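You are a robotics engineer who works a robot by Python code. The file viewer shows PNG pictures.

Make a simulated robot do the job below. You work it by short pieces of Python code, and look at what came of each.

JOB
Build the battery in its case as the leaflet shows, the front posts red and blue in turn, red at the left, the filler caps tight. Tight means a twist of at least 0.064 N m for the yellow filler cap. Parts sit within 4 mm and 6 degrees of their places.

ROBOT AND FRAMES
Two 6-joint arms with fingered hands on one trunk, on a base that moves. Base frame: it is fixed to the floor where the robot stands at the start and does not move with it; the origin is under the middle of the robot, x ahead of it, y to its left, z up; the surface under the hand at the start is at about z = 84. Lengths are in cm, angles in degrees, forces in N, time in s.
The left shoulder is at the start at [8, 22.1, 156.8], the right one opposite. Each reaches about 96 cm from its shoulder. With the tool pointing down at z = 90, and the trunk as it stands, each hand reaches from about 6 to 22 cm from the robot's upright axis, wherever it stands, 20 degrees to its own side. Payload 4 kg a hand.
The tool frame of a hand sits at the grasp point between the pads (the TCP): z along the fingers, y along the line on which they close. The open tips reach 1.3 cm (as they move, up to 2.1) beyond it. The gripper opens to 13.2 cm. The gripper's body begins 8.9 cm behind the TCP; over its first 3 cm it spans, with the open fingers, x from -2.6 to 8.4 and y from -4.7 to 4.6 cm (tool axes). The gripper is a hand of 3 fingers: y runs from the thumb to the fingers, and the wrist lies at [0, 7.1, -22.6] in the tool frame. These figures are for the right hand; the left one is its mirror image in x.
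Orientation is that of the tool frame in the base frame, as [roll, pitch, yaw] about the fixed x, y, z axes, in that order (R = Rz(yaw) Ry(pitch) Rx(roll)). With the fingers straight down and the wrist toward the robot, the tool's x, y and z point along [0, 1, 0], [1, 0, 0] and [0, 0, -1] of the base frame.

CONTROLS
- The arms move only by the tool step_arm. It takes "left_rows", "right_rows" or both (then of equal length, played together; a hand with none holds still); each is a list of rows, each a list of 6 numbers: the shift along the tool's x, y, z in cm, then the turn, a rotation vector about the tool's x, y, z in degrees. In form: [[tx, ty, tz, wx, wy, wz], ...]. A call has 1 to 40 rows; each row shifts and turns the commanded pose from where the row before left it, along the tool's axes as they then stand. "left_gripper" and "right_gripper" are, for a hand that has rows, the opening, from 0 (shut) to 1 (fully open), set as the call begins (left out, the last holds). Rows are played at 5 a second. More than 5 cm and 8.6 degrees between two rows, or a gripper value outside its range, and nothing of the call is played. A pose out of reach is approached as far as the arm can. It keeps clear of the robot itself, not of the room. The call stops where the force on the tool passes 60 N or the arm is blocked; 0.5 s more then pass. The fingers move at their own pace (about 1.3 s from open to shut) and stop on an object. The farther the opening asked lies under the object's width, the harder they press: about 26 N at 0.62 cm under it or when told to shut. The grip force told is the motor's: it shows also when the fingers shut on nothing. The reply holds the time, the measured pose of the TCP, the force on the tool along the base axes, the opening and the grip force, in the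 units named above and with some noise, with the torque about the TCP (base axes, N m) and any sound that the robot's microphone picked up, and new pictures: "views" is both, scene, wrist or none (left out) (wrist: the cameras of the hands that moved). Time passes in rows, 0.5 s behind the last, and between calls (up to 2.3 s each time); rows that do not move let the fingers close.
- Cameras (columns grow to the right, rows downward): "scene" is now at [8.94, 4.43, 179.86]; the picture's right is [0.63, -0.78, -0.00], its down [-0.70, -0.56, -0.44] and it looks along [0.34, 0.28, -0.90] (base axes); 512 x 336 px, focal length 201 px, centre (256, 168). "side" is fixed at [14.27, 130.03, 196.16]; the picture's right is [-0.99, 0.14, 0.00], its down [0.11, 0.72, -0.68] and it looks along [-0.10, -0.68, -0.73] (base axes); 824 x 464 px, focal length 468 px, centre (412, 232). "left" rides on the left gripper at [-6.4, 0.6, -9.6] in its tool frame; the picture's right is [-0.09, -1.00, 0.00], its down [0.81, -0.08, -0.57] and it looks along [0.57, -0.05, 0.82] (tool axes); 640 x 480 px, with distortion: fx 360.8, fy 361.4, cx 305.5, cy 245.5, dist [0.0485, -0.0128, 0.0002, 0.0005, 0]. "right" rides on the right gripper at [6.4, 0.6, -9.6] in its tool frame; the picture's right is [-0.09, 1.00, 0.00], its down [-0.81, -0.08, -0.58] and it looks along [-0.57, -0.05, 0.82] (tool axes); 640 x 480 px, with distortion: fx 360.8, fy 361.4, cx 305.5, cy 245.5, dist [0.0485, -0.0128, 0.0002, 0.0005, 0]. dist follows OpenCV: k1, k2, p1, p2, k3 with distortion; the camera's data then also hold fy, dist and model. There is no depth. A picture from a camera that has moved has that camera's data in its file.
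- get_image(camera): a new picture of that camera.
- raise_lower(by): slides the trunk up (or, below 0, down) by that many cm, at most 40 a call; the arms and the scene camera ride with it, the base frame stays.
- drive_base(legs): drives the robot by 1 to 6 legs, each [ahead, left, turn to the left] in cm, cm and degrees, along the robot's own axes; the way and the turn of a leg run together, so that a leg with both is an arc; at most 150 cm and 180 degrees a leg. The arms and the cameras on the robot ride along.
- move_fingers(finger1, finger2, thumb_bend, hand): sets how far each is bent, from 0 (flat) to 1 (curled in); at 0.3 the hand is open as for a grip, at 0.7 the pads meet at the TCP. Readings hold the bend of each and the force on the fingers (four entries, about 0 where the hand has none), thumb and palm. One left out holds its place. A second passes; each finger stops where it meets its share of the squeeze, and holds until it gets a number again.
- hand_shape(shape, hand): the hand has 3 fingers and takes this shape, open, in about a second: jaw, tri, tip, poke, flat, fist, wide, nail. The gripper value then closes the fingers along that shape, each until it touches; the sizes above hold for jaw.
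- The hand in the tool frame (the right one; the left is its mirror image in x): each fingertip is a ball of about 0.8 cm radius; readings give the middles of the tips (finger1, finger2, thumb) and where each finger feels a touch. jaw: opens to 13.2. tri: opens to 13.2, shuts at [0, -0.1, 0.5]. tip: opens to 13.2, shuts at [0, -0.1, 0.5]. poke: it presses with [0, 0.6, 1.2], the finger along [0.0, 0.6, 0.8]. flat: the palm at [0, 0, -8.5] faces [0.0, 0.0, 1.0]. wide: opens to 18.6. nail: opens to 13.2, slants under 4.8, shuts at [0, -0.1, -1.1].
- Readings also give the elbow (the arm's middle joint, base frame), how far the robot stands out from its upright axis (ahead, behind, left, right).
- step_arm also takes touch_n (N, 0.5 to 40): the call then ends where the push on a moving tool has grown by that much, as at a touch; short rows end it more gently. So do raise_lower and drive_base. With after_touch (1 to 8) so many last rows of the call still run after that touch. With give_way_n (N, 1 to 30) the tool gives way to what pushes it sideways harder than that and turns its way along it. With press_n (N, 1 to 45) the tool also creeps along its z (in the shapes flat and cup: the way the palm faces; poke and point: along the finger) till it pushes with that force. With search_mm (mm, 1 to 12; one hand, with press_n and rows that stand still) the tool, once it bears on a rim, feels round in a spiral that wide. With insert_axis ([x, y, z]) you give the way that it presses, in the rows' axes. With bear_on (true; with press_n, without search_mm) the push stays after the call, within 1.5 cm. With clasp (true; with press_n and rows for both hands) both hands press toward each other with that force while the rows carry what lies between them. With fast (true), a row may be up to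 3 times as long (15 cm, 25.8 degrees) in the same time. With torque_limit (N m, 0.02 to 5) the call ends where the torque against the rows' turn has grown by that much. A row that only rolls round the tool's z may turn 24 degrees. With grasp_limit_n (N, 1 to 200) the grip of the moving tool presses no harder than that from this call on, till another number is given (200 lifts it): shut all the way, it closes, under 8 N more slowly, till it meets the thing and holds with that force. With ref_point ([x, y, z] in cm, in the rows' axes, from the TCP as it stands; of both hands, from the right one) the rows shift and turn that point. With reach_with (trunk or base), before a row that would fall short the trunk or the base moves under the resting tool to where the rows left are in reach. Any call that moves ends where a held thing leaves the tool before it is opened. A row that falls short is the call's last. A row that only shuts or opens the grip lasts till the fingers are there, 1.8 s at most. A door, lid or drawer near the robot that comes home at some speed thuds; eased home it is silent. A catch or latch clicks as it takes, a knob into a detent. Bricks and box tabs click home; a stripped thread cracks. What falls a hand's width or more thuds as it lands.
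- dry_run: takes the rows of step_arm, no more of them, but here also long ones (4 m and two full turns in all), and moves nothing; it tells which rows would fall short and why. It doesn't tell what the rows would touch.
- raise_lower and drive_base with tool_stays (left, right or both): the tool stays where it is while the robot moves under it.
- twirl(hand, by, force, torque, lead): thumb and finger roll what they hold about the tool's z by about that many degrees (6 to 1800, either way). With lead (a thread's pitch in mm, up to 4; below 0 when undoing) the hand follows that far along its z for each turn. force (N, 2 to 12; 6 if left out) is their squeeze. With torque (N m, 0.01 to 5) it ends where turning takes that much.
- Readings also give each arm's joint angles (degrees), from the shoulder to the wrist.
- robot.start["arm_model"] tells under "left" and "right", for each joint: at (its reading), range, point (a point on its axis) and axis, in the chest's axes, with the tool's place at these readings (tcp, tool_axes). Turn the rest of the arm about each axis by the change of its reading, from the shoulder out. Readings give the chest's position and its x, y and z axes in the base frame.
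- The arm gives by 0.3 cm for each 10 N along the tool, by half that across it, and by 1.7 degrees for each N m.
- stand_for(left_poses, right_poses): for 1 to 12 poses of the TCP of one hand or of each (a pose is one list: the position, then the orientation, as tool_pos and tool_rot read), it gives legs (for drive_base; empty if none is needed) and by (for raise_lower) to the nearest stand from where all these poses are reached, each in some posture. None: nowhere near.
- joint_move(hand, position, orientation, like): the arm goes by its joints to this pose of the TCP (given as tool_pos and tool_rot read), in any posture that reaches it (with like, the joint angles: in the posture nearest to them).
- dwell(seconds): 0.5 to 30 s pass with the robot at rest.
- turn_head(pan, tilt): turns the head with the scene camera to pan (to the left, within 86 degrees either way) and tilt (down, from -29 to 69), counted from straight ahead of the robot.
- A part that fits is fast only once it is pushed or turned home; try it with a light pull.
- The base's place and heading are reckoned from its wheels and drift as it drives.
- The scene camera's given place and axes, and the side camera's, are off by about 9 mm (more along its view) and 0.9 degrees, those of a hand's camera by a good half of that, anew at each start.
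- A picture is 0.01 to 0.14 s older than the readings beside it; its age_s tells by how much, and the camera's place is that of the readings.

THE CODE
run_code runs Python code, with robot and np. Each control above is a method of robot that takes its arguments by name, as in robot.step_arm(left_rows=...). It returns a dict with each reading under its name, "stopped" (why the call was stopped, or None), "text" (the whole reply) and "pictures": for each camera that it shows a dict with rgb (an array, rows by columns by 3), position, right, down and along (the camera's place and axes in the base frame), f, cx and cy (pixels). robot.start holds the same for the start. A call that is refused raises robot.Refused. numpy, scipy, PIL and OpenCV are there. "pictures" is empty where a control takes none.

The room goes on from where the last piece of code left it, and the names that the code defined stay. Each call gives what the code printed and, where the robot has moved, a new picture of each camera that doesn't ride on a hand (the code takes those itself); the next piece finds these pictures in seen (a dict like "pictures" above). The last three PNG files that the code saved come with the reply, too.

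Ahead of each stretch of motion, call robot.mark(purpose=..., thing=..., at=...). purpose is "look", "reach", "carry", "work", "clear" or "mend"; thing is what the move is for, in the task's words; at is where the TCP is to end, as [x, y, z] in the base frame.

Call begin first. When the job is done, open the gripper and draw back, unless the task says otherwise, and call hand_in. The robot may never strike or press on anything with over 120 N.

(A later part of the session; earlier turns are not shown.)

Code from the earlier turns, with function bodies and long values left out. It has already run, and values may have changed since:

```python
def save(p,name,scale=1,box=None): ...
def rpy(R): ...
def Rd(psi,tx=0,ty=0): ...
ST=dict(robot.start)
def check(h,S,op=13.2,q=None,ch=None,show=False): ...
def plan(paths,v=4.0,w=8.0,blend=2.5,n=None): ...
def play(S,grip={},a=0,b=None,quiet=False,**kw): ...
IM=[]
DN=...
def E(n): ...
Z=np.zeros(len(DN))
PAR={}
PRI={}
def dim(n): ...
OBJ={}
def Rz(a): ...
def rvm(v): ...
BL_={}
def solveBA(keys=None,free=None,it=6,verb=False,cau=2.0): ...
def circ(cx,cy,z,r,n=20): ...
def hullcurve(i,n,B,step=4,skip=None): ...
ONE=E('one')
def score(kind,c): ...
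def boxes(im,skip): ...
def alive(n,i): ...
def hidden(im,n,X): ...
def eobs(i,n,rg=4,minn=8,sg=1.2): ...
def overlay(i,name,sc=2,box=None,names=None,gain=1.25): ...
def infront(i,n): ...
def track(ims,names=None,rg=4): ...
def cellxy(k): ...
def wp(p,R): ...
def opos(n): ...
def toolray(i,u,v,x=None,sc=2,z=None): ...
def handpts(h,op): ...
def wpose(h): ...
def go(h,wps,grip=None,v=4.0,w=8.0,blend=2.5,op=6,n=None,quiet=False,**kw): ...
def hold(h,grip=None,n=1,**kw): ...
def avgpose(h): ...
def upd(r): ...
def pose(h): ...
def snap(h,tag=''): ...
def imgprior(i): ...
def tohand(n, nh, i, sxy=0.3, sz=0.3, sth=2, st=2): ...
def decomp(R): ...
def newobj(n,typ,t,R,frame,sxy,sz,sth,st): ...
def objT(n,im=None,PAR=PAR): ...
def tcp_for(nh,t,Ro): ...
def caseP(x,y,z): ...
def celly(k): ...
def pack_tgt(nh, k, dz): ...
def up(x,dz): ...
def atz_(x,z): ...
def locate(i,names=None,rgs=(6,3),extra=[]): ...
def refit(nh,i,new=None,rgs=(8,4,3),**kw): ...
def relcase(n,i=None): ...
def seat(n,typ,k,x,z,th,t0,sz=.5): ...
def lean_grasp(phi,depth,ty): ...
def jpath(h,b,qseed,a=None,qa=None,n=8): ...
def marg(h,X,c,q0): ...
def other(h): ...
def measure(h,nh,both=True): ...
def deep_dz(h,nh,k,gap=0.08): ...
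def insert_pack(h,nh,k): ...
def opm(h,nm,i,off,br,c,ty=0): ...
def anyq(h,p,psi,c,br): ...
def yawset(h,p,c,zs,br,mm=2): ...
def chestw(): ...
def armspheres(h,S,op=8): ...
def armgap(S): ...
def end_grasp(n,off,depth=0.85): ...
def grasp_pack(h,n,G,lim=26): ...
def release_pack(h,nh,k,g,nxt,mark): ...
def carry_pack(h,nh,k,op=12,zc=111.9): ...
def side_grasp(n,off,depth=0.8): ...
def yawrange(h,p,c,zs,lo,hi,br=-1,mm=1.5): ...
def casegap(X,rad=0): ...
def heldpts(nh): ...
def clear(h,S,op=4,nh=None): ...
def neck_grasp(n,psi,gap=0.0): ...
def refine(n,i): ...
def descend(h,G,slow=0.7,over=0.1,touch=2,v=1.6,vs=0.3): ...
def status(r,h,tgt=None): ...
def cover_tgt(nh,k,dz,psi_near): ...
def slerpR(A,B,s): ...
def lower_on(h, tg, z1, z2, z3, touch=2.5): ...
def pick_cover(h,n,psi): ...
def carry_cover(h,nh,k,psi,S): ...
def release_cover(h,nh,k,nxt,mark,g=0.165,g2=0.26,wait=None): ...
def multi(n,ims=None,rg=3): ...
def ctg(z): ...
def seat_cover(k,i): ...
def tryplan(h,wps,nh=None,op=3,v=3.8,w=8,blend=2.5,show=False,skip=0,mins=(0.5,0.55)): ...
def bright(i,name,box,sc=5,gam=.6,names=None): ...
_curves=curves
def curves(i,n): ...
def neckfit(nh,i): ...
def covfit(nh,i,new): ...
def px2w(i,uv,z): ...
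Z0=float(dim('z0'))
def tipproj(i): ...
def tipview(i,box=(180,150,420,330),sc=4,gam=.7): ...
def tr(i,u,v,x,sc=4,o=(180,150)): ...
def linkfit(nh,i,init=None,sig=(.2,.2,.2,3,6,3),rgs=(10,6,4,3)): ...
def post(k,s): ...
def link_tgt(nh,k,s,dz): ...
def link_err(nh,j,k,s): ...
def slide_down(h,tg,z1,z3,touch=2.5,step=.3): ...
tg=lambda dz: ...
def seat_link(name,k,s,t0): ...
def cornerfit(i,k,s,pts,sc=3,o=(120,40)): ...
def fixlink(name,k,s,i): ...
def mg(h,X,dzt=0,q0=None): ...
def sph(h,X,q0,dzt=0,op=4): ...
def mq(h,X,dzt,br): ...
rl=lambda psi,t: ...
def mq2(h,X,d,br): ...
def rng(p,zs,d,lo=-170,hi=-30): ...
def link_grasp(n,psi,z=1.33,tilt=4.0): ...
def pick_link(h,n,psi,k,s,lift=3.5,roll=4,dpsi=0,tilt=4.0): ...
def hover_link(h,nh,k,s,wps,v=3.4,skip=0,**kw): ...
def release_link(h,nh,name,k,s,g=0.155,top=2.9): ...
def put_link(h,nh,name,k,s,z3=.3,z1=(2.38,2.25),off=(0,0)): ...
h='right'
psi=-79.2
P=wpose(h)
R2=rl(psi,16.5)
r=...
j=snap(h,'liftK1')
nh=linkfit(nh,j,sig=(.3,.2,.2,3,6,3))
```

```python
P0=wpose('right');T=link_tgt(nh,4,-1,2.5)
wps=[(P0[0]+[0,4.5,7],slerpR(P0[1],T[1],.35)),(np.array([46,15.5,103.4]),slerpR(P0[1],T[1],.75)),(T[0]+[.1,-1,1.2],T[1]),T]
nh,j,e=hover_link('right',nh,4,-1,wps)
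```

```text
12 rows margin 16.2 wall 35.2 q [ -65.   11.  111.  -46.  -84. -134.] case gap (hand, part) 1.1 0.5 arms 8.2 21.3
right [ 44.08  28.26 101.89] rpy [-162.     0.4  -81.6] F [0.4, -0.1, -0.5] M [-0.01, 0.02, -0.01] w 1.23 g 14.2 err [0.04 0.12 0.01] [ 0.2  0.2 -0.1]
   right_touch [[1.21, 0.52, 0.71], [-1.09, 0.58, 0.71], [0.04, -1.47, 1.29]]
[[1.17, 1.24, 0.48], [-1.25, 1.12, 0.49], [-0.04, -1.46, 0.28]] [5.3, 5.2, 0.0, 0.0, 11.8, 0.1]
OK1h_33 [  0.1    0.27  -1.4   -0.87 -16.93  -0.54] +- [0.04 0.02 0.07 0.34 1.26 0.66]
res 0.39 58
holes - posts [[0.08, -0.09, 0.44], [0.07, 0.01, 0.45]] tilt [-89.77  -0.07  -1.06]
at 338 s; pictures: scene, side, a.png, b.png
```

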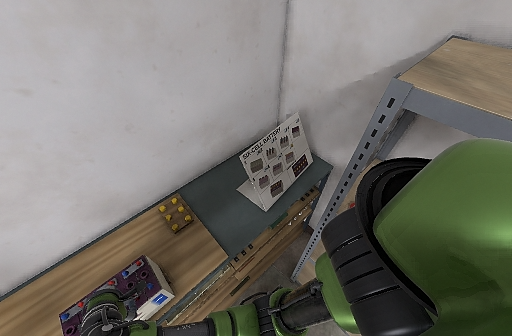

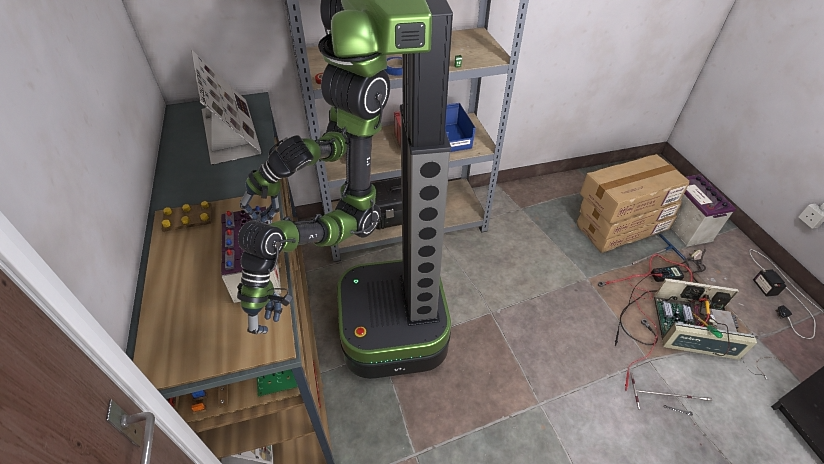

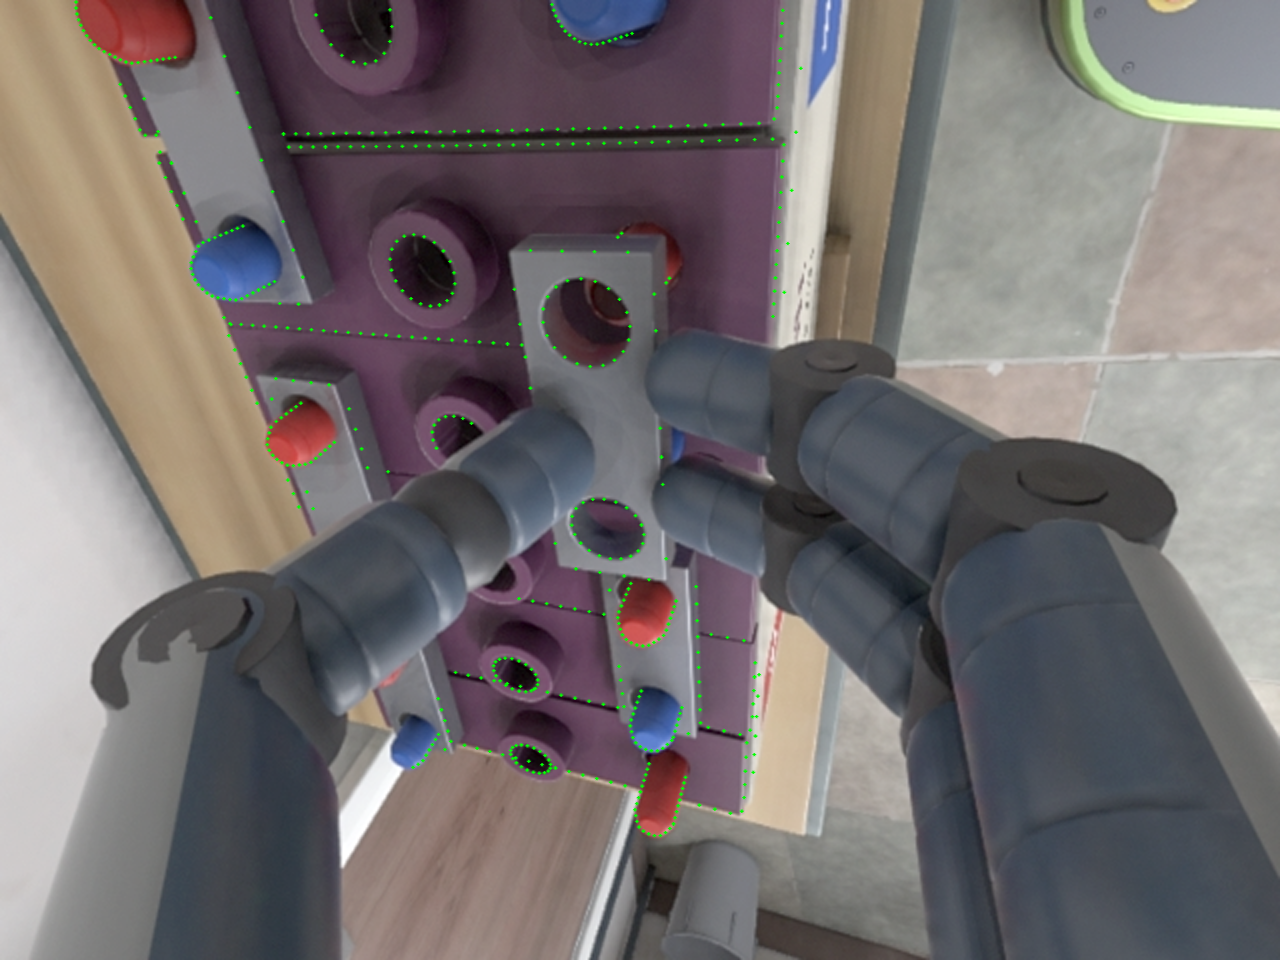

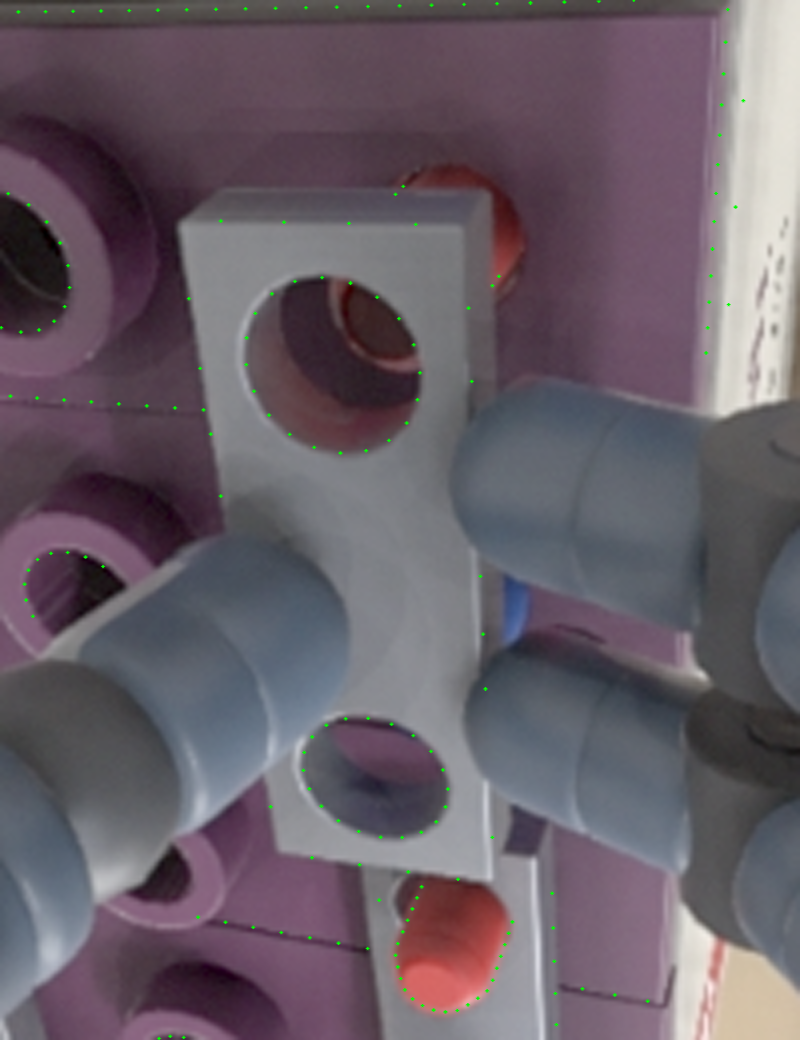

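```python
def release_link(h,nh,name,k,s,g=0.155,top=2.9):
    robot.mark(purpose='clear',thing='link on %s posts %d-%d'%('back' if s>0 else 'front',k,k+1),at=list(np.round(pose(h)[0]+[0,0,top],1)))
    P=wpose(h);S={h:[wp(*up(P,z)) for z in (.2,.35,.6,1.3,2.3,top)]}
    r=play(S,{h:g},quiet=True);status(r,h);OBJ[nh]['t1']=len(IM);fixlink(name,k,s,len(IM))
    i=snap(h,'seated');locate(i,[n for n in OBJ if n!=name]);return i
i=put_link('right',nh,'L45',4,-1,z3=.35);bright(i,'a.png',(160,40,480,330),sc=3,gam=.8)
```

```text
right [44.08 28.21 99.88] rpy [-162.8    0.2  -81.2] F [-1.1, 0.0, -1.3] M [0.0, 0.04, 0.02] w 1.25 g 14.0 err [-0.05  0.05  0.1 ] [-0.3 -0.3  0.2]
   right_touch [[1.25, 0.62, 0.66], [-1.1, 0.62, 0.73], [-0.04, -1.51, 1.27]]
0.09720988486607496 [6.1, 5.9, 0.0, 0.0, 13.3, 0.0]
right [ 43.97  28.15 103.04] rpy [-162.8    0.3  -81.1] F [0.5, 0.1, 0.3] M [-0.01, 0.01, -0.02] w 2.06 g 0.1
at 342 s; pictures: scene, side, a.png
```

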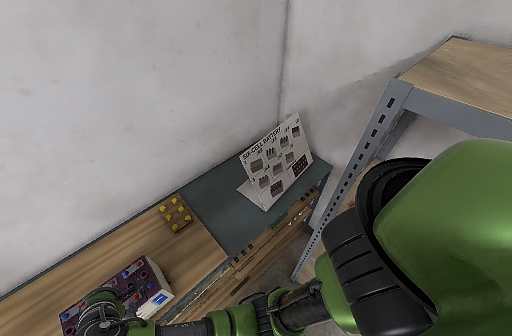

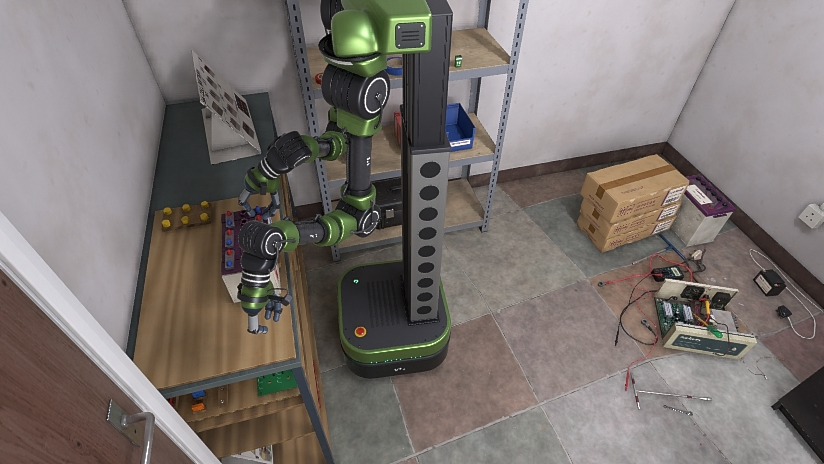

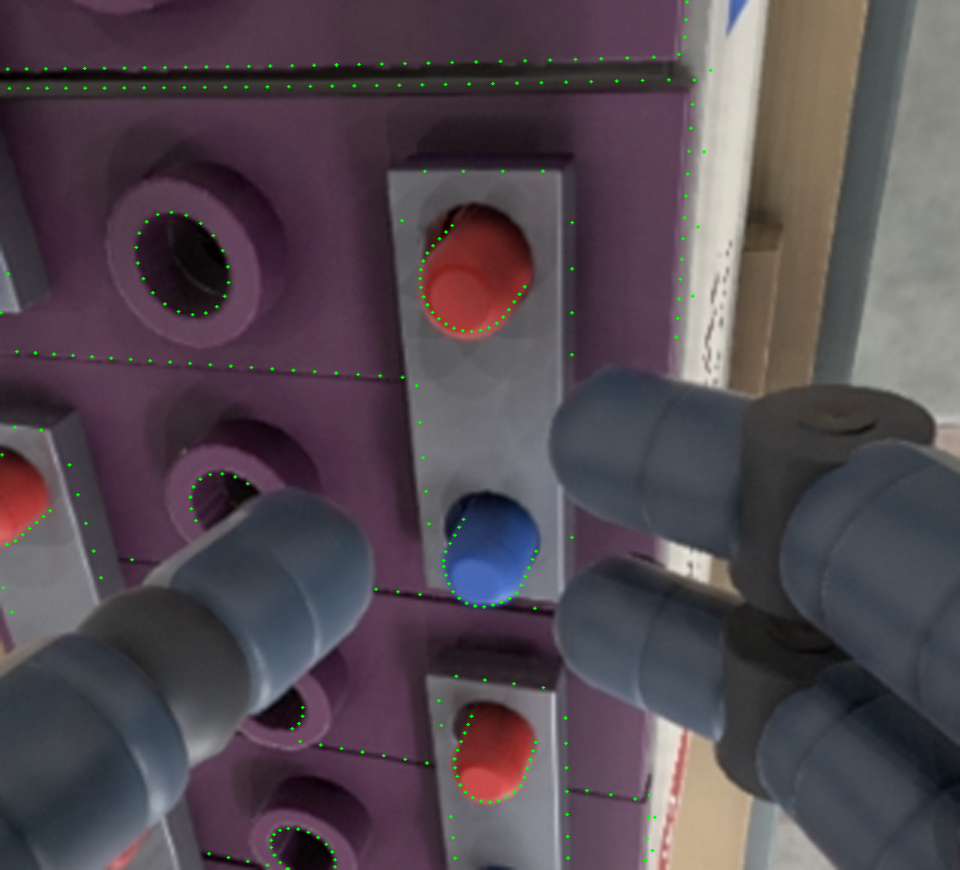

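```python
cornerfit(i,4,-1,[((3.1,1.1,0),(388,171)),((3.1,-1.1,0),(561,169)),((-3.1,1.1,0),(427,586)),((3.1,-1.1,-.81),(574,154))],o=(160,40))
def rng(p,zs,lo=-150,hi=-30,mm=3):
    ok=[psi for psi in range(lo,hi,2) if all(mq2('right',(np.array([p[0],p[1],z]),Rd(psi)),(0,0,0),1)>mm for z in zs)];return (min(ok),max(ok)) if ok else None
print([rng(opos(c)[0],(87.6,90.5)) for c in('c1','c2','c3','c4','c5','c6')]);print([rng(caseP(0,celly(k),0),(100.3,101)) for k in range(1,7)])
RS=np.vstack([sph('right',(caseP(0,celly(k),15.3),Rd(psi)),mq('right',(caseP(0,celly(k),15.3),Rd(psi)),0,1)[1])[0] for k in(1,2) for psi in(-124,-90,-55)])
for p,psi in [((30,70,100),10),((25,70,100),20),((20,70,100),30),((25,75,100),20),((18,66,100),35)]:
    X=(np.array(p,float),Rd(psi));m,q=mq('left',X,0,-1);A=sph('left',X,q)[0];print(p,psi,m,q,round((np.linalg.norm(A[:,None,:3]-RS[None,:,:3],axis=2)-A[:,None,3]-RS[None,:,3]).min(),1))
for _ in range(4):
    r=robot.get_image(camera='right');print(list(r.keys())[:8],r.get('t'),r.get('right_moment'))
```

```text
[ -4.14  -3.98  13.66 -89.36] [-0.4  0.   0.1  0.4  0.1 -0.   0.3 -0.4  0.7  0. ]
[(-150, -78), (-150, -78), (-112, -78), (-150, -84), (-150, -84), (-128, -84)]
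[(-142, -44), (-132, -46), (-128, -48), (-126, -52), (-126, -56), (-126, -58)]
(30, 70, 100) 10 21.0 [59, 4, 123, -25, -94, -149] 6.4
(25, 70, 100) 20 19.2 [65, 2, 125, -27, -96, -146] 6.8
(20, 70, 100) 30 17.6 [71, 0, 127, -29, -97, -143] 7.1
(25, 75, 100) 20 21.6 [68, 8, 118, -26, -93, -147] 7.3
(18, 66, 100) 35 13.7 [71, -5, 133, -32, -100, -140] 6.9
['stopped', 'text', 'taken', 'pictures'] None None
['stopped', 'text', 'taken', 'pictures'] None None
['stopped', 'text', 'taken', 'pictures'] None None
['stopped', 'text', 'taken', 'pictures'] None None
at 342 s; pictures: none, as the robot has not moved
```

```python
def cap_grasp(n,psi,depth=.42):
    t,_=opos(n);R=Rd(psi);return np.array([t[0],t[1],Z0+dim('yt')-depth+.5])-R[:,1]*.2,R
G=cap_grasp('c1',-86);P0=wpose('right');print(G[0])
wr=[(np.array([54,20.,103.4]),slerpR(P0[1],G[1],.55)),(G[0]+[-1,.7,7],G[1]),up(G,2.4)]
LP=(np.array([30.,70.,100.]),Rd(10))
SR=plan({'right':[wp(*x) for x in wr]},v=4,w=8,blend=3.5)['right'];SL=plan({'left':[wp(*LP)]},n=len(SR))['left'];S={'left':SL,'right':SR}
print(len(SR),check('right',SR,op=3),check('left',SL,op=2));print(clear('right',SR,3),clear('left',SL,2),armgap(S))
robot.mark(purpose='reach',thing='filler cap for cell 6',at=list(np.round(wp(*G)[0],1)))
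r=play(S,{'right':0.23},quiet=True);status(r,'right',wr[-1]);status(r,'left',LP)
i=snap('right','overc1');locate(i,rgs=(10,6,3));refine('c1',i);print(wpose('right')[0],opos('c1'));overlay(i,'a.png',2);bright(i,'b.png',(200,100,420,300),sc=4,gam=1)
```

```text
[66.99 10.29 87.64]
11 {'margin': np.float64(14.3), 'dq': np.float64(6.4), 'zmin': np.float64(88.7), 'wall': np.float64(13.2), 'q': array([ -25.,   22.,   81.,  -15.,  -65., -157.])} {'margin': np.float64(8.0), 'dq': np.float64(1.8), 'zmin': np.float64(97.7), 'wall': np.float64(35.1), 'q': array([  59.,    4.,  123.,  -25.,  -94., -149.])}
(np.float64(1.2), None) (np.float64(13.9), None) (np.float64(10.9), np.float64(24.5))
right [66.87 10.39 89.72] rpy [179.9  -0.2 -86.1] F [0.8, 1.1, -0.4] M [-0.04, 0.01, 0.0] w 2.98 g 0.1 err [-0.12  0.09 -0.31] [-0.2  0.1 -0.1]
left [30.18 69.91 99.99] rpy [179.8   0.   10.1] F [0.9, -1.0, 0.4] M [0.0, -0.02, 0.0] w 1.91 g 0.1 err [ 0.18 -0.09 -0.01] [-0.2 -0.   0.1]
Oc1 [66.81 10.28 -0.    0.   -0.   -0.  ] +- [0.01 0.01 0.   0.   0.01 0.01]
I114 [-0.   -0.15  0.    0.04 -0.06 -0.06] +- [0.01 0.01 0.02 0.08 0.07 0.05]
[66.86 10.24 89.73] (array([66.81, 10.28, 85.22]), np.float64(4.318543878613068e-08))
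at 345 s; pictures: scene, side, a.png, b.png
```

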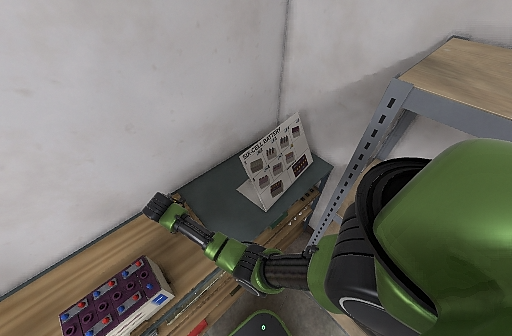

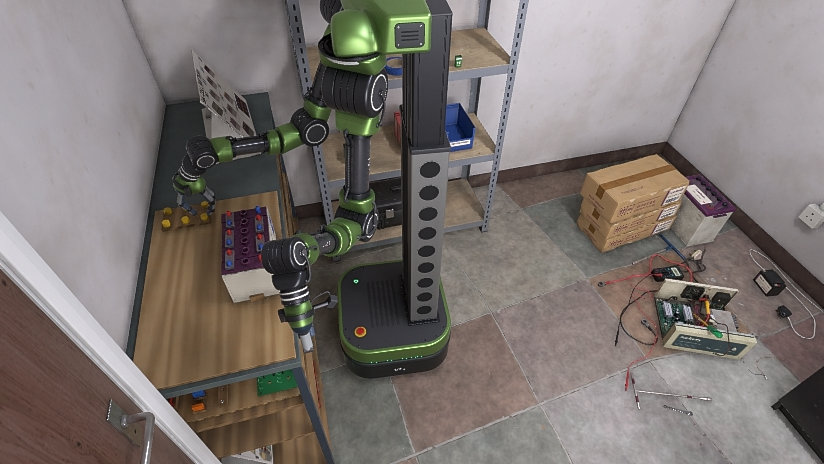

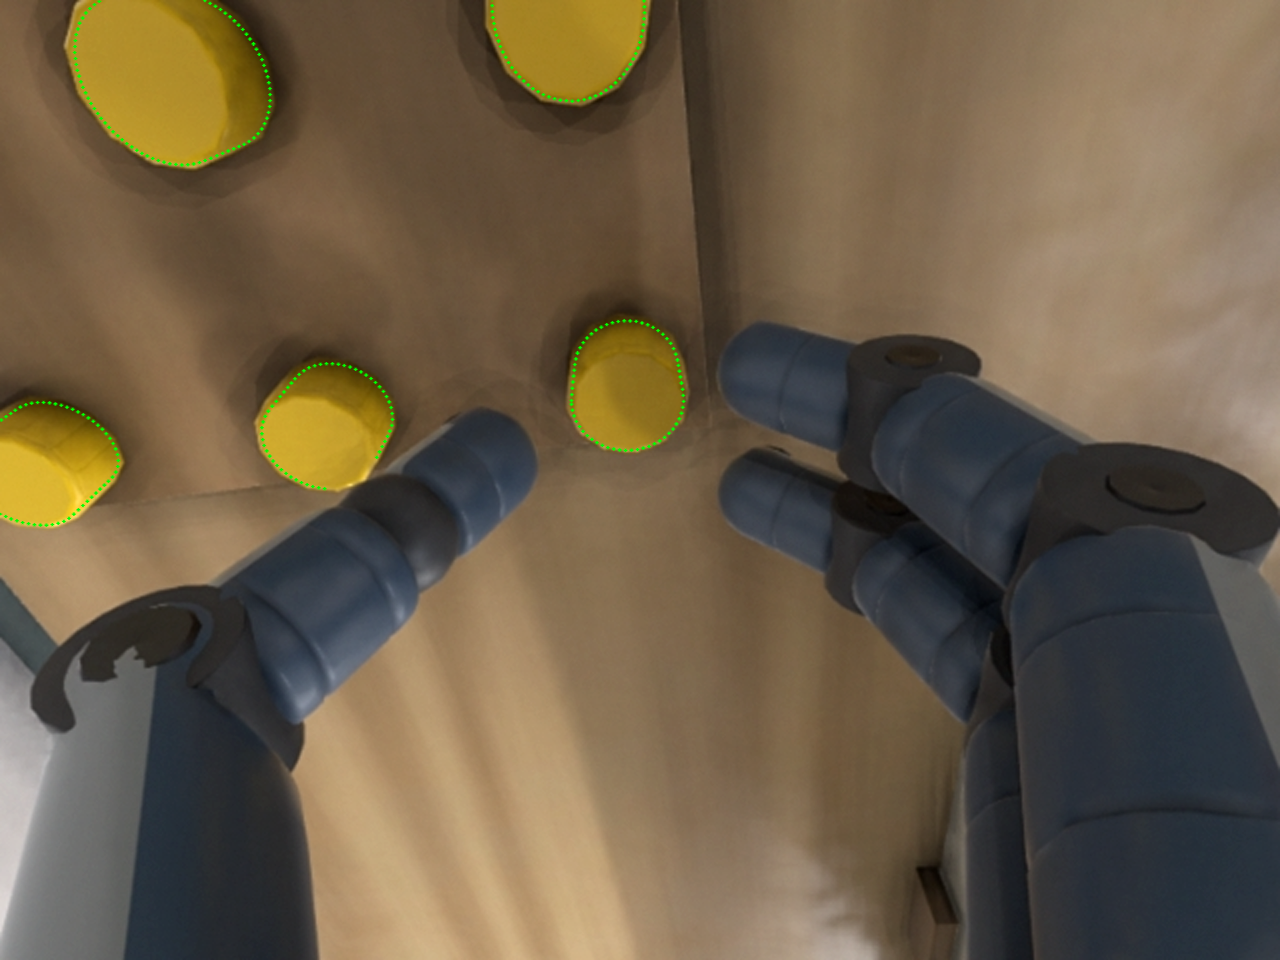

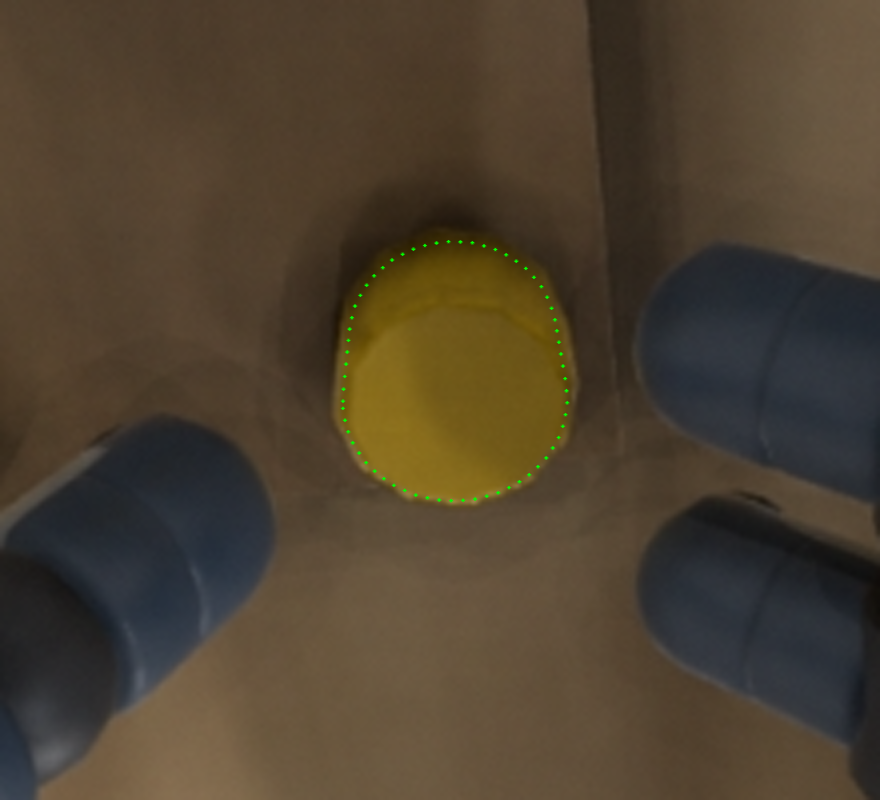

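```python
_curves0=_curves
def _curves(i,n):
    if OBJ[n]['typ']=='cap':
        B=np.vstack([circ(Z,Z,E('yt')-E('yh'),E('yr'),32)[0],circ(Z,Z,E('yt')-ONE*.14,E('yr'),32)[0],circ(Z,Z,E('yt'),E('yr')-ONE*.11,32)[0]]);c=hullcurve(i,n,B,3)
        return [(c,'yellow')] if c is not None and c[0] is not None else []
    return _curves0(i,n)
caps=['c%d'%k for k in range(1,7)]
keep=(PRI['D'][0].copy(),PRI['D'][1].copy());PRI['D'][0][:]=PAR['D'];PRI['D'][1][:]=1e-4
for n in('yr','yt','yh'): PRI['D'][1][DN.index(n)]=.2
ims=[m for m in range(40,len(IM)) if 'I%d'%m in PAR]
for _ in range(2):
    ks=[('e',m,n) for m in ims for n in caps if infront(m,n) and eobs(m,n,4)>=20]
    solveBA(ks,['D']+['O'+n for n in caps],it=3)
    print(len(ks),[round(dim(n),3) for n in('yr','yt','yh')],[np.round(opos(n)[0][:2],2).tolist() for n in caps])
locate(i,rgs=(4,3));refine('c1',i);bright(i,'b.png',(0,0,420,300),sc=3,gam=.8)
```

```text
28 [np.float64(1.069), np.float64(2.445), np.float64(1.496)] [[66.81, 10.28], [72.75, 11.02], [78.69, 11.79], [67.57, 4.33], [73.49, 5.08], [79.47, 5.85]]
33 [np.float64(1.071), np.float64(2.445), np.float64(1.502)] [[66.81, 10.28], [72.76, 11.03], [78.69, 11.79], [67.57, 4.32], [73.51, 5.08], [79.47, 5.85]]
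Oc1 [66.81 10.28 -0.    0.   -0.    0.  ] +- [0.01 0.01 0.   0.   0.01 0.01]
I114 [ 0.   -0.14 -0.    0.04 -0.02 -0.04] +- [0.01 0.01 0.02 0.07 0.07 0.04]
at 345 s; pictures: b.png
```

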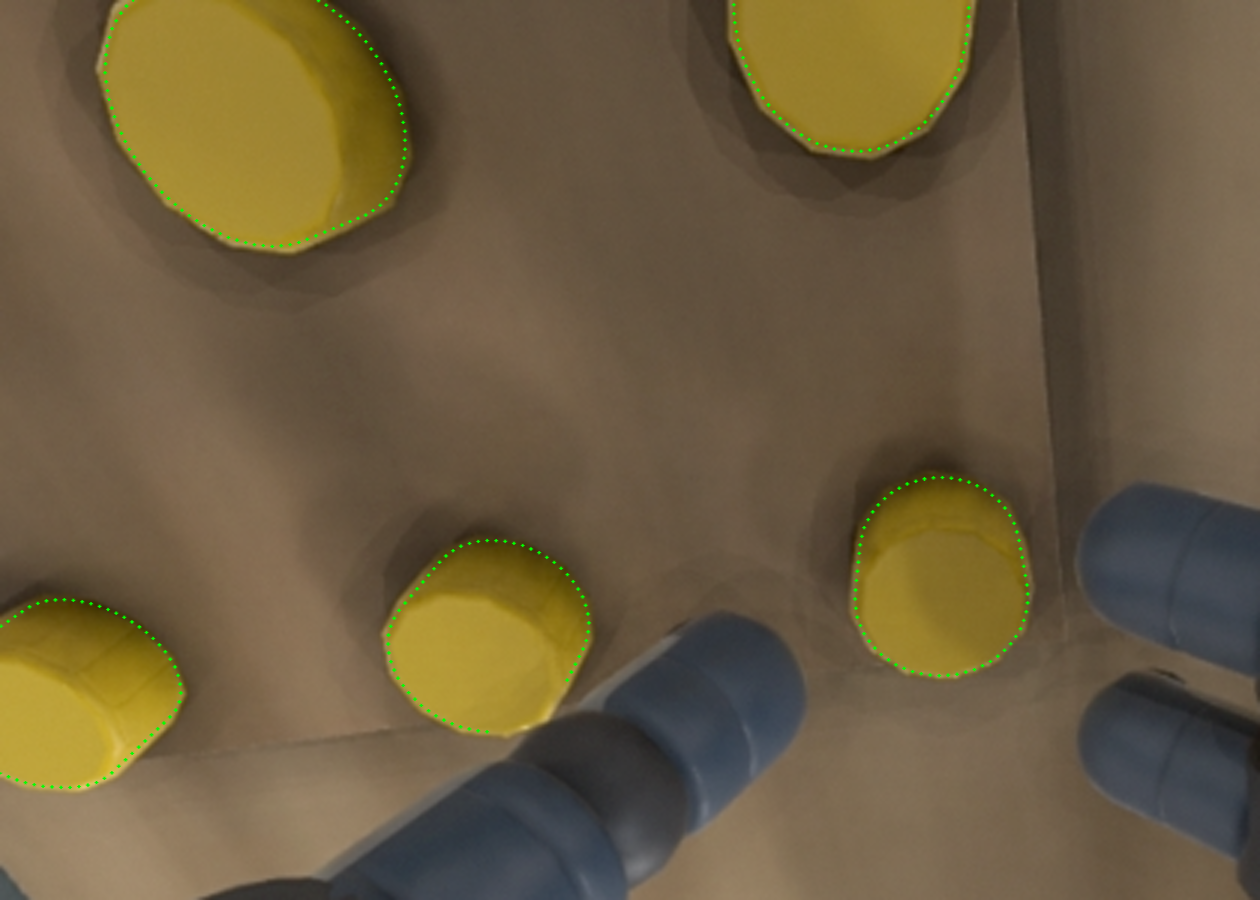

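```python
h='right'
def capfit(nh,i,init=None,sig=(.15,.15,.2,.01,2,2),rgs=(8,5,3)):
    return linkfit(nh,i,init,sig,rgs)
def pick_cap(n,psi,k,force=7):
    G=cap_grasp(n,psi,depth=.52)
    r=play({h:plan({h:[wp(*G)]},v=.9)[h]},quiet=True,touch_n=2.5);status(r,h,G)
    if abs(wpose(h)[0][2]-G[0][2])>.3: raise Exception('not down')
    r=hold(h,0.0,grasp_limit_n=force);print(ST[h+'_fingertips'],ST[h+'_finger forces'])
    if ST[h+'_grip_force']<force*.6 or ST[h+'_width']<.8: raise Exception('no grip')
    OBJ[n]['t1']=len(IM);nh=n+'h'
    newobj(nh,'cap',np.array([0,-.2,Z0-wpose(h)[0][2]]),np.eye(3),'tool',.2,.2,.01,2);OBJ[nh].update(t0=len(IM),h=h,ref=len(IM))
    robot.mark(purpose='carry',thing='filler cap for cell %d'%k,at=list(np.round(wp(caseP(0,celly(k),15.5),np.eye(3))[0],1)))
    P=wpose(h);r=play({h:[wp(*up(P,z)) for z in (.4,1.1,2.0,3.0)]},quiet=True);status(r,h);print(ST[h+'_fingertips'],ST[h+'_finger forces'])
    j=snap(h,'lift'+n);nh=capfit(nh,j);return nh,j
nh,j=pick_cap('c1',-86,6);bright(j,'a.png',(200,130,420,320),sc=4,gam=.7,names=[nh])
```

```text
right [67.04 10.41 87.88] rpy [179.9  -0.3 -86. ] F [0.0, 0.1, -0.1] M [0.01, -0.01, -0.03] w 2.98 g 0.0 err [0.03 0.12 0.23] [-0.3  0.1 -0. ]
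right [67.04 10.42 87.87] rpy [179.9  -0.2 -86. ] F [-0.2, 1.3, 0.8] M [0.03, 0.03, 0.02] w 1.57 g 7.1
   right_mean force [0.13, 0.37, 0.23]
   right_touch [[0.8, 0.97, 0.49], [-0.83, 1.0, 0.56], [0.04, -1.04, 0.4]]
[[1.21, 1.59, 0.48], [-1.23, 1.43, 0.5], [-0.04, -1.66, 0.4]] [3.1, 2.5, 0.0, 0.1, 5.8, 0.0]
right [66.98 10.4  90.92] rpy [179.9  -0.2 -86.1] F [0.0, 1.2, -0.2] M [0.02, -0.01, 0.02] w 1.58 g 6.8
   right_touch [[0.79, 1.02, 0.51], [-0.66, 0.9, 0.52], [0.14, -1.01, 0.37]]
[[1.21, 1.59, 0.48], [-1.23, 1.43, 0.5], [-0.04, -1.66, 0.4]] [3.3, 2.7, 0.0, 0.1, 6.0, 0.1]
Oc1h_34 [ 0.1  -0.11 -2.44  0.    2.   -0.22] +- [0.05 0.04 0.06 0.01 1.2  1.85]
res 0.42 53
at 349 s; pictures: scene, side, a.png
```

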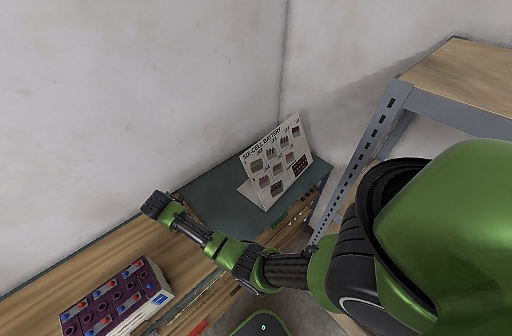

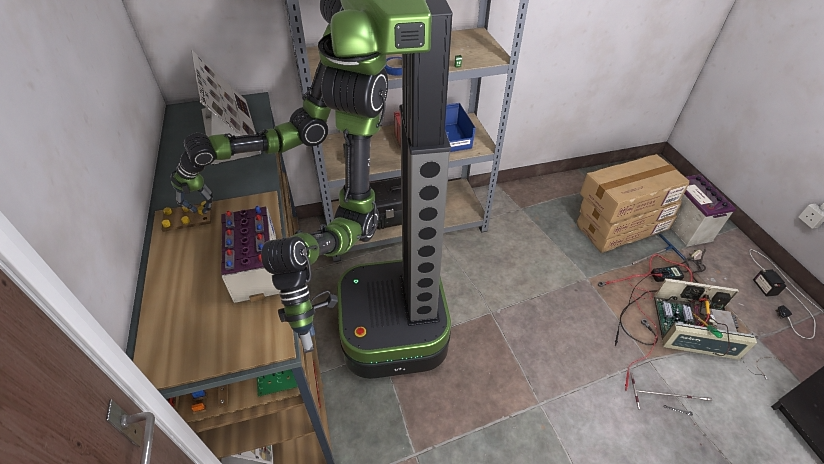

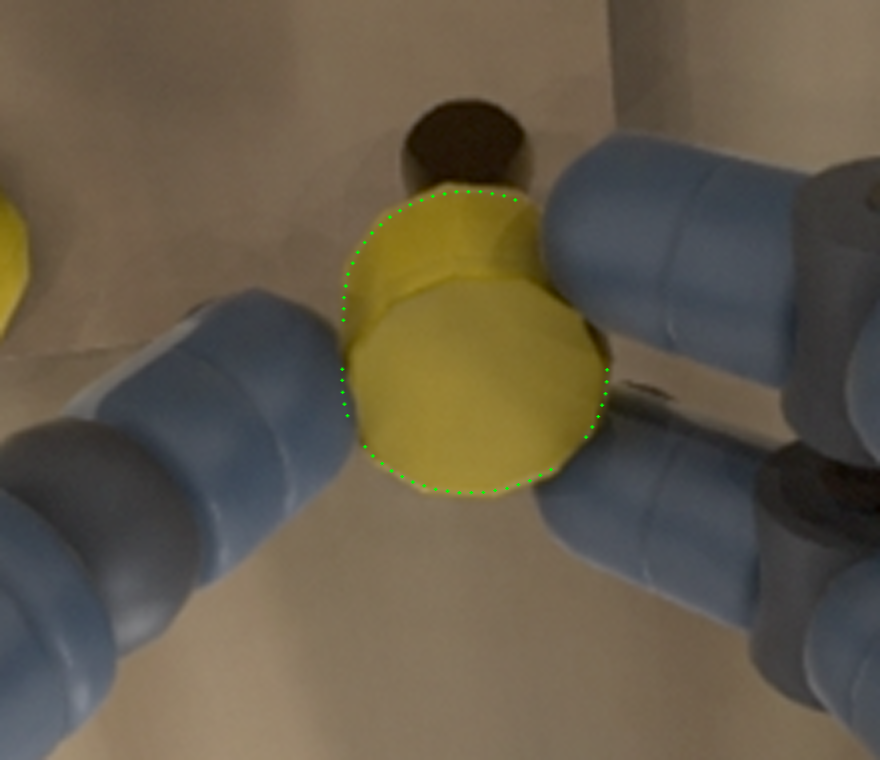

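```python
def capfit(nh,i,sig=(.05,.12,.2,.01,1.5,1.2),rgs=(6,4,3)):
    v=PAR['O'+nh].copy();v[0]=0.02;v[4:]=0;return linkfit(nh,i,v,sig,rgs)
nh=capfit(nh,j)
for k in range(1,7): multi('V%d'%k,ims=range(90,len(IM)))
def neckP(k):
    t,R=objT('V%d'%k);return t+R@np.array([0,0,dim('vnh')])
def cap_tgt(nh,k,dz,psi):
    # underside of the head dz over the neck's top
    t=neckP(k)+[0,0,dz-(dim('yt')-dim('yh'))];return tcp_for(nh,t,Rz(psi))
T=cap_tgt(nh,6,1.6,-61);P0=wpose(h);print(T[0],rpy(T[1]))
wps=[(P0[0]+[-2,1.5,6.5],slerpR(P0[1],T[1],.15)),(np.array([58,17,104.]),slerpR(P0[1],T[1],.5)),(T[0]+[.5,-.4,1.5],T[1]),T]
S,c=tryplan(h,wps,nh,op=1.6,v=3.8,w=7.5,blend=3,mins=(.3,.2),show=True)
```

```text
Oc1h_35 [ 0.07 -0.11 -2.46 -0.    1.69  0.42] +- [0.03 0.03 0.06 0.01 1.05 1.11]
res 0.39 53
V1 [90, 91, 92, 93, 105, 106, 107, 112, 113] [ 0.08  9.85 12.26] [ 0.22 -0.32 -0.03] [0.01 0.   0.01 0.07 0.27 0.12]
V2 [93, 96, 97, 105, 106, 107, 112, 113] [-0.    5.82 12.22] [-0.05 -0.03 -0.08] [0.01 0.01 0.01 0.09 0.31 0.13]
V3 [92, 93, 96, 97, 105, 106, 107, 112, 113] [ 0.07  1.91 12.21] [-0.52 -0.61 -0.14] [0.01 0.01 0.01 0.12 0.28 0.13]
V4 [90, 91, 92, 93, 100, 101, 102, 105, 106, 107, 112, 113] [ 0.06 -2.   12.22] [ 0.   -0.32  0.1 ] [0.01 0.01 0.01 0.1  0.3  0.12]
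V5 [90, 91, 92, 93, 96, 97, 100, 101, 102, 107, 112, 113] [ 0.03 -5.83 12.23] [0.06 0.03 0.27] [0.01 0.01 0.01 0.11 0.21 0.12]
V6 [90, 91, 92, 93, 96, 97, 102, 107, 112, 113] [ 0.19 -9.98 12.21] [0.   0.27 0.12] [0.01 0.01 0.01 0.09 0.23 0.11]
[ 50.08  22.95 102.19] [178.31  -0.42 -60.99]
[66.3 10.7 92.2] [180.  -0. -85.] [ -25.   22.   84.  -14.  -69. -158.] [13.7  2.3 90.9 13.7]
[65.6 11.3 94.7] [180.  -0. -84.] [ -26.   22.   88.  -14.  -73. -160.] [11.9  4.2 93.4 14.4]
[64.2 12.2 97.7] [180.  -0. -82.] [ -28.   22.   93.  -13.  -78. -162.] [10.   4.9 96.4 15.6]
[62.1 13.8 99.9] [179.  -0. -79.] [ -30.   22.   98.  -12.  -82. -163.] [ 8.8  4.5 98.6 17.4]
[ 59.9  15.4 101.9] [179.  -0. -76.] [ -33.   22.  102.  -12.  -86. -164.] [  7.8   4.  100.6  19.4]
[ 57.6  17.1 103.6] [179.  -0. -73.] [ -35.   22.  105.  -12.  -90. -165.] [  6.8   3.4 102.4  21.5]
[ 54.9  19.1 103.9] [179.  -0. -69.] [ -39.   21.  108.  -11.  -91. -166.] [  5.8   3.4 102.6  24. ]
[ 52.2  21.2 103.7] [179.  -0. -64.] [ -42.   19.  109.  -11.  -91. -167.] [  4.9   3.5 102.5  26.5]
[ 50.4  22.5 102.9] [178.  -0. -62.] [ -45.   18.  109.  -11.  -90. -167.] [  4.9   2.4 101.7  28.1]
[ 49.8  22.9 102.2] [178.  -0. -61.] [ -46.   18.  109.  -11.  -90. -167.] [  5.3   1.  100.9  28.7]
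10 rows margin 4.9 wall 13.7 q [ -46.   18.  109.  -11.  -90. -167.] case gap (hand, part) 1.7 0.8 arms 22.9 24.6
at 349 s; pictures: none, as the robot has not moved
```

```python
def cap_err(nh,j,k):
    t,R=objT(nh,IM[j]);tc,Rc=objT('case');e=Rc.T@(t+R@np.array([0,0,-.1])-neckP(k));print('stem end - neck',np.round(e,2),'axis',np.round(Rc.T@R[:,2],3));return e
def hover_cap(nh,k,wps):
    S,c=tryplan(h,wps,nh,op=1.6,v=3.8,w=7.5,blend=3,mins=(.3,.2))
    r=play(S,quiet=True);status(r,h,wps[-1])
    j=snap(h,'held');nh=capfit(nh,j);locate(j);e=cap_err(nh,j,k);bright(j,'a.png',(0,0,640,480),sc=2,gam=.8);bright(j,'b.png',(200,130,420,320),sc=4,gam=.6);return nh,j,e
nh,j,e=hover_cap(nh,6,wps)
```

```text
10 rows margin 4.9 wall 13.7 q [ -46.   18.  109.  -11.  -90. -167.] case gap (hand, part) 1.7 0.8 arms 22.9 24.6
right [ 50.13  22.94 102.35] rpy [178.6  -0.3 -61. ] F [0.1, -0.3, 0.0] M [0.0, -0.02, 0.01] w 1.58 g 7.2 err [ 0.05 -0.01  0.16] [ 0.3 -0.2 -0. ]
   right_touch [[0.77, 0.97, 0.58], [-0.72, 0.93, 0.43], [0.11, -0.97, 0.46]]
Oc1h_36 [ 0.08 -0.13 -2.41 -0.    1.76  0.34] +- [0.03 0.03 0.06 0.01 1.02 1.11]
res 0.77 53
stem end - neck [ 0.09 -0.09  0.81] axis [-0.01 -0.    1.  ]
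at 352 s; pictures: scene, side, a.png, b.png
```

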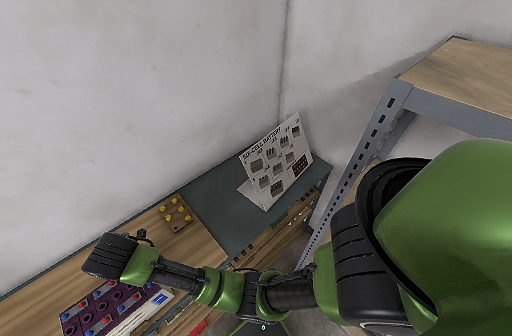

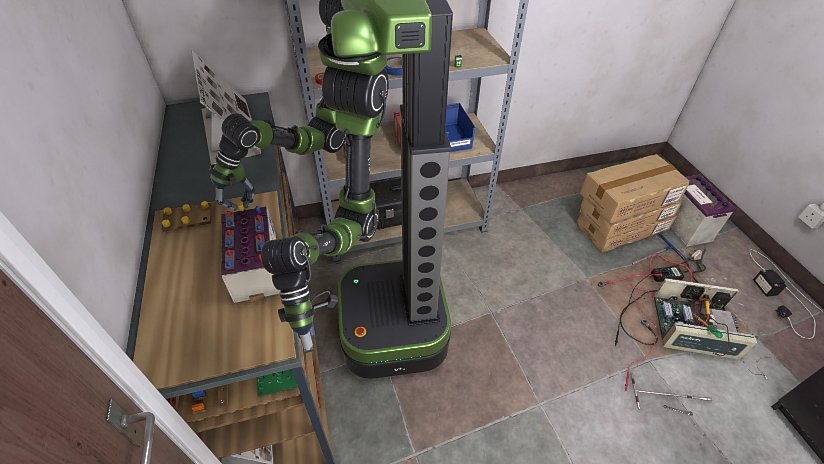

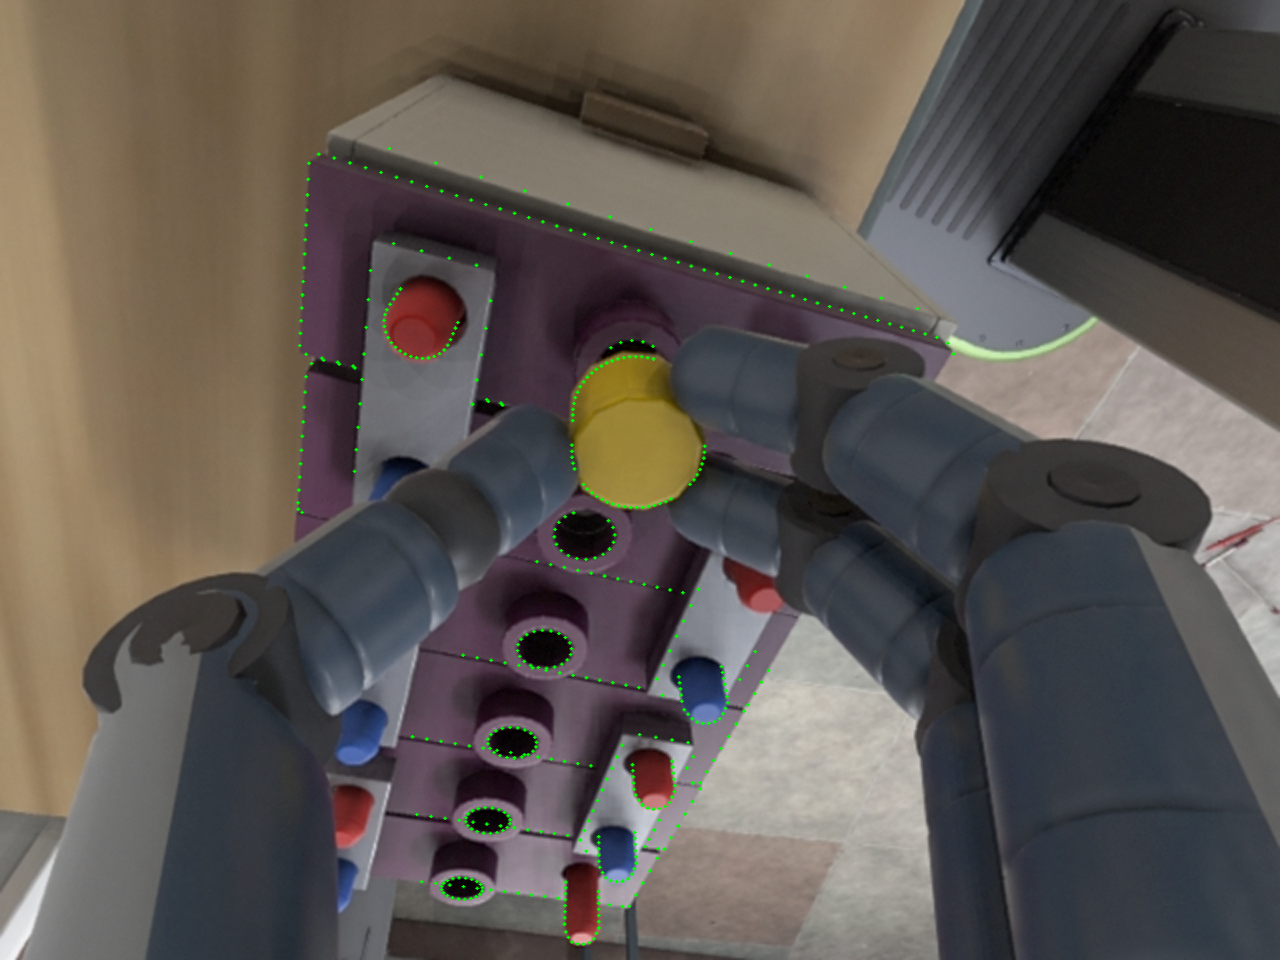

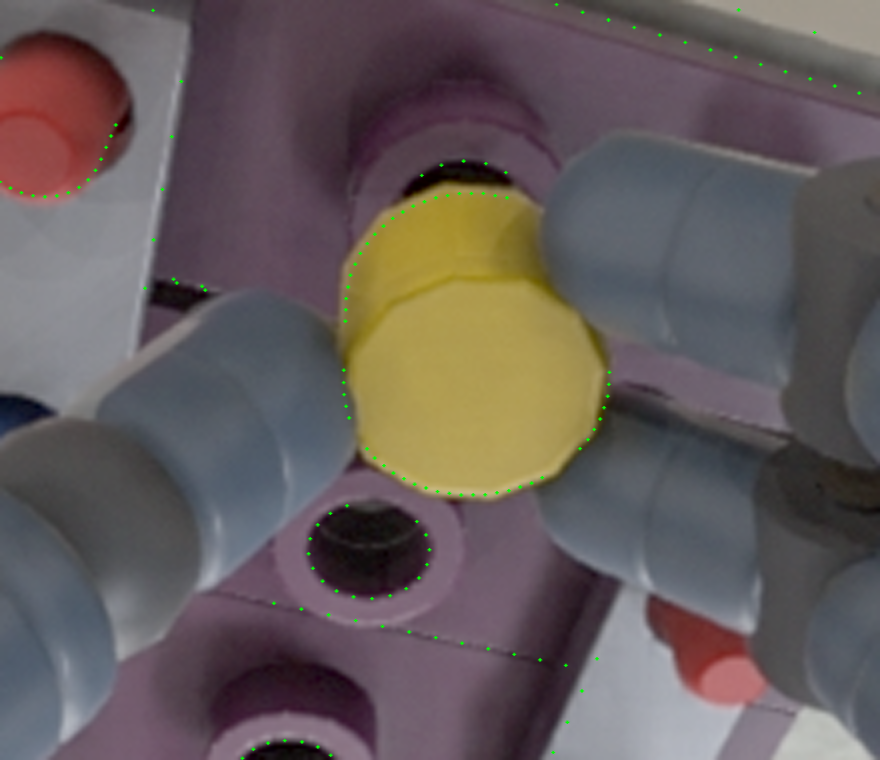

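```python
o=(200,130)
for x in (0,.05,.1):
    print(x,'near top',tr(j,470,277,x+1.0,o=o),'far top',tr(j,475,492,x-1.0,o=o),'near bottom',tr(j,460,183,x+1.1,o=o))
print(tr(j,347,385,0.05,o=o),tr(j,607,380,0.05,o=o))
```

```text
0 near top [1.   0.22 0.26] far top [-1.    0.12  0.18] near bottom [1.1  0.18 1.81]
0.05 near top [1.05 0.23 0.16] far top [-0.95  0.12  0.11] near bottom [1.15 0.19 1.7 ]
0.1 near top [1.1  0.23 0.07] far top [-0.9   0.12  0.04] near bottom [1.2  0.19 1.59]
[ 0.05 -0.86  0.36] [0.05 1.25 0.13]
at 352 s; pictures: none, as the robot has not moved
```

```python
PAR['O'+nh][:]=[.02,-.18,-2.63,0,0,0];cap_err(nh,j,6)
def cap_down(nh,k,psi,z0=1.35,z3=-.1):
    zs=[z0,z0-.12]+list(np.arange(z0-.35,z3-.01,-.22))
    r=play({h:[wp(*cap_tgt(nh,k,z,psi)) for z in zs]},quiet=True,touch_n=2.5);status(r,h,cap_tgt(nh,k,0,psi));print(ST[h+'_finger forces'])
    j=snap(h,'in');locate(j);e=cap_err(nh,j,k);print('gap under head',round(e[2]+1.045,2));return j,e
j,e=cap_down(nh,6,-61);bright(j,'b.png',(200,130,420,320),sc=4,gam=.6)
```

```text
stem end - neck [ 0.02 -0.05  0.6 ] axis [0.02 0.01 1.  ]
right [ 50.04  22.89 101.05] rpy [179.7   0.2 -61. ] F [-1.5, 0.1, -1.2] M [-0.02, 0.01, -0.03] w 1.58 g 7.2 err [-0.08  0.01  0.28] [ 0.   0.4 -0. ]
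   right_touch [[0.88, 1.0, 0.5], [-0.65, 1.07, 0.49], [0.15, -0.91, 0.42]]
  STOPPED stopped in row 8 (right hand): the force on the tool changed by as much as was asked; the commanded pose now l
[4.2, 3.1, 0.1, 0.0, 5.7, 0.0]
stem end - neck [ 0.01  0.02 -0.81] axis [ 0.01 -0.    1.  ]
gap under head 0.23
at 354 s; pictures: scene, side, b.png
```

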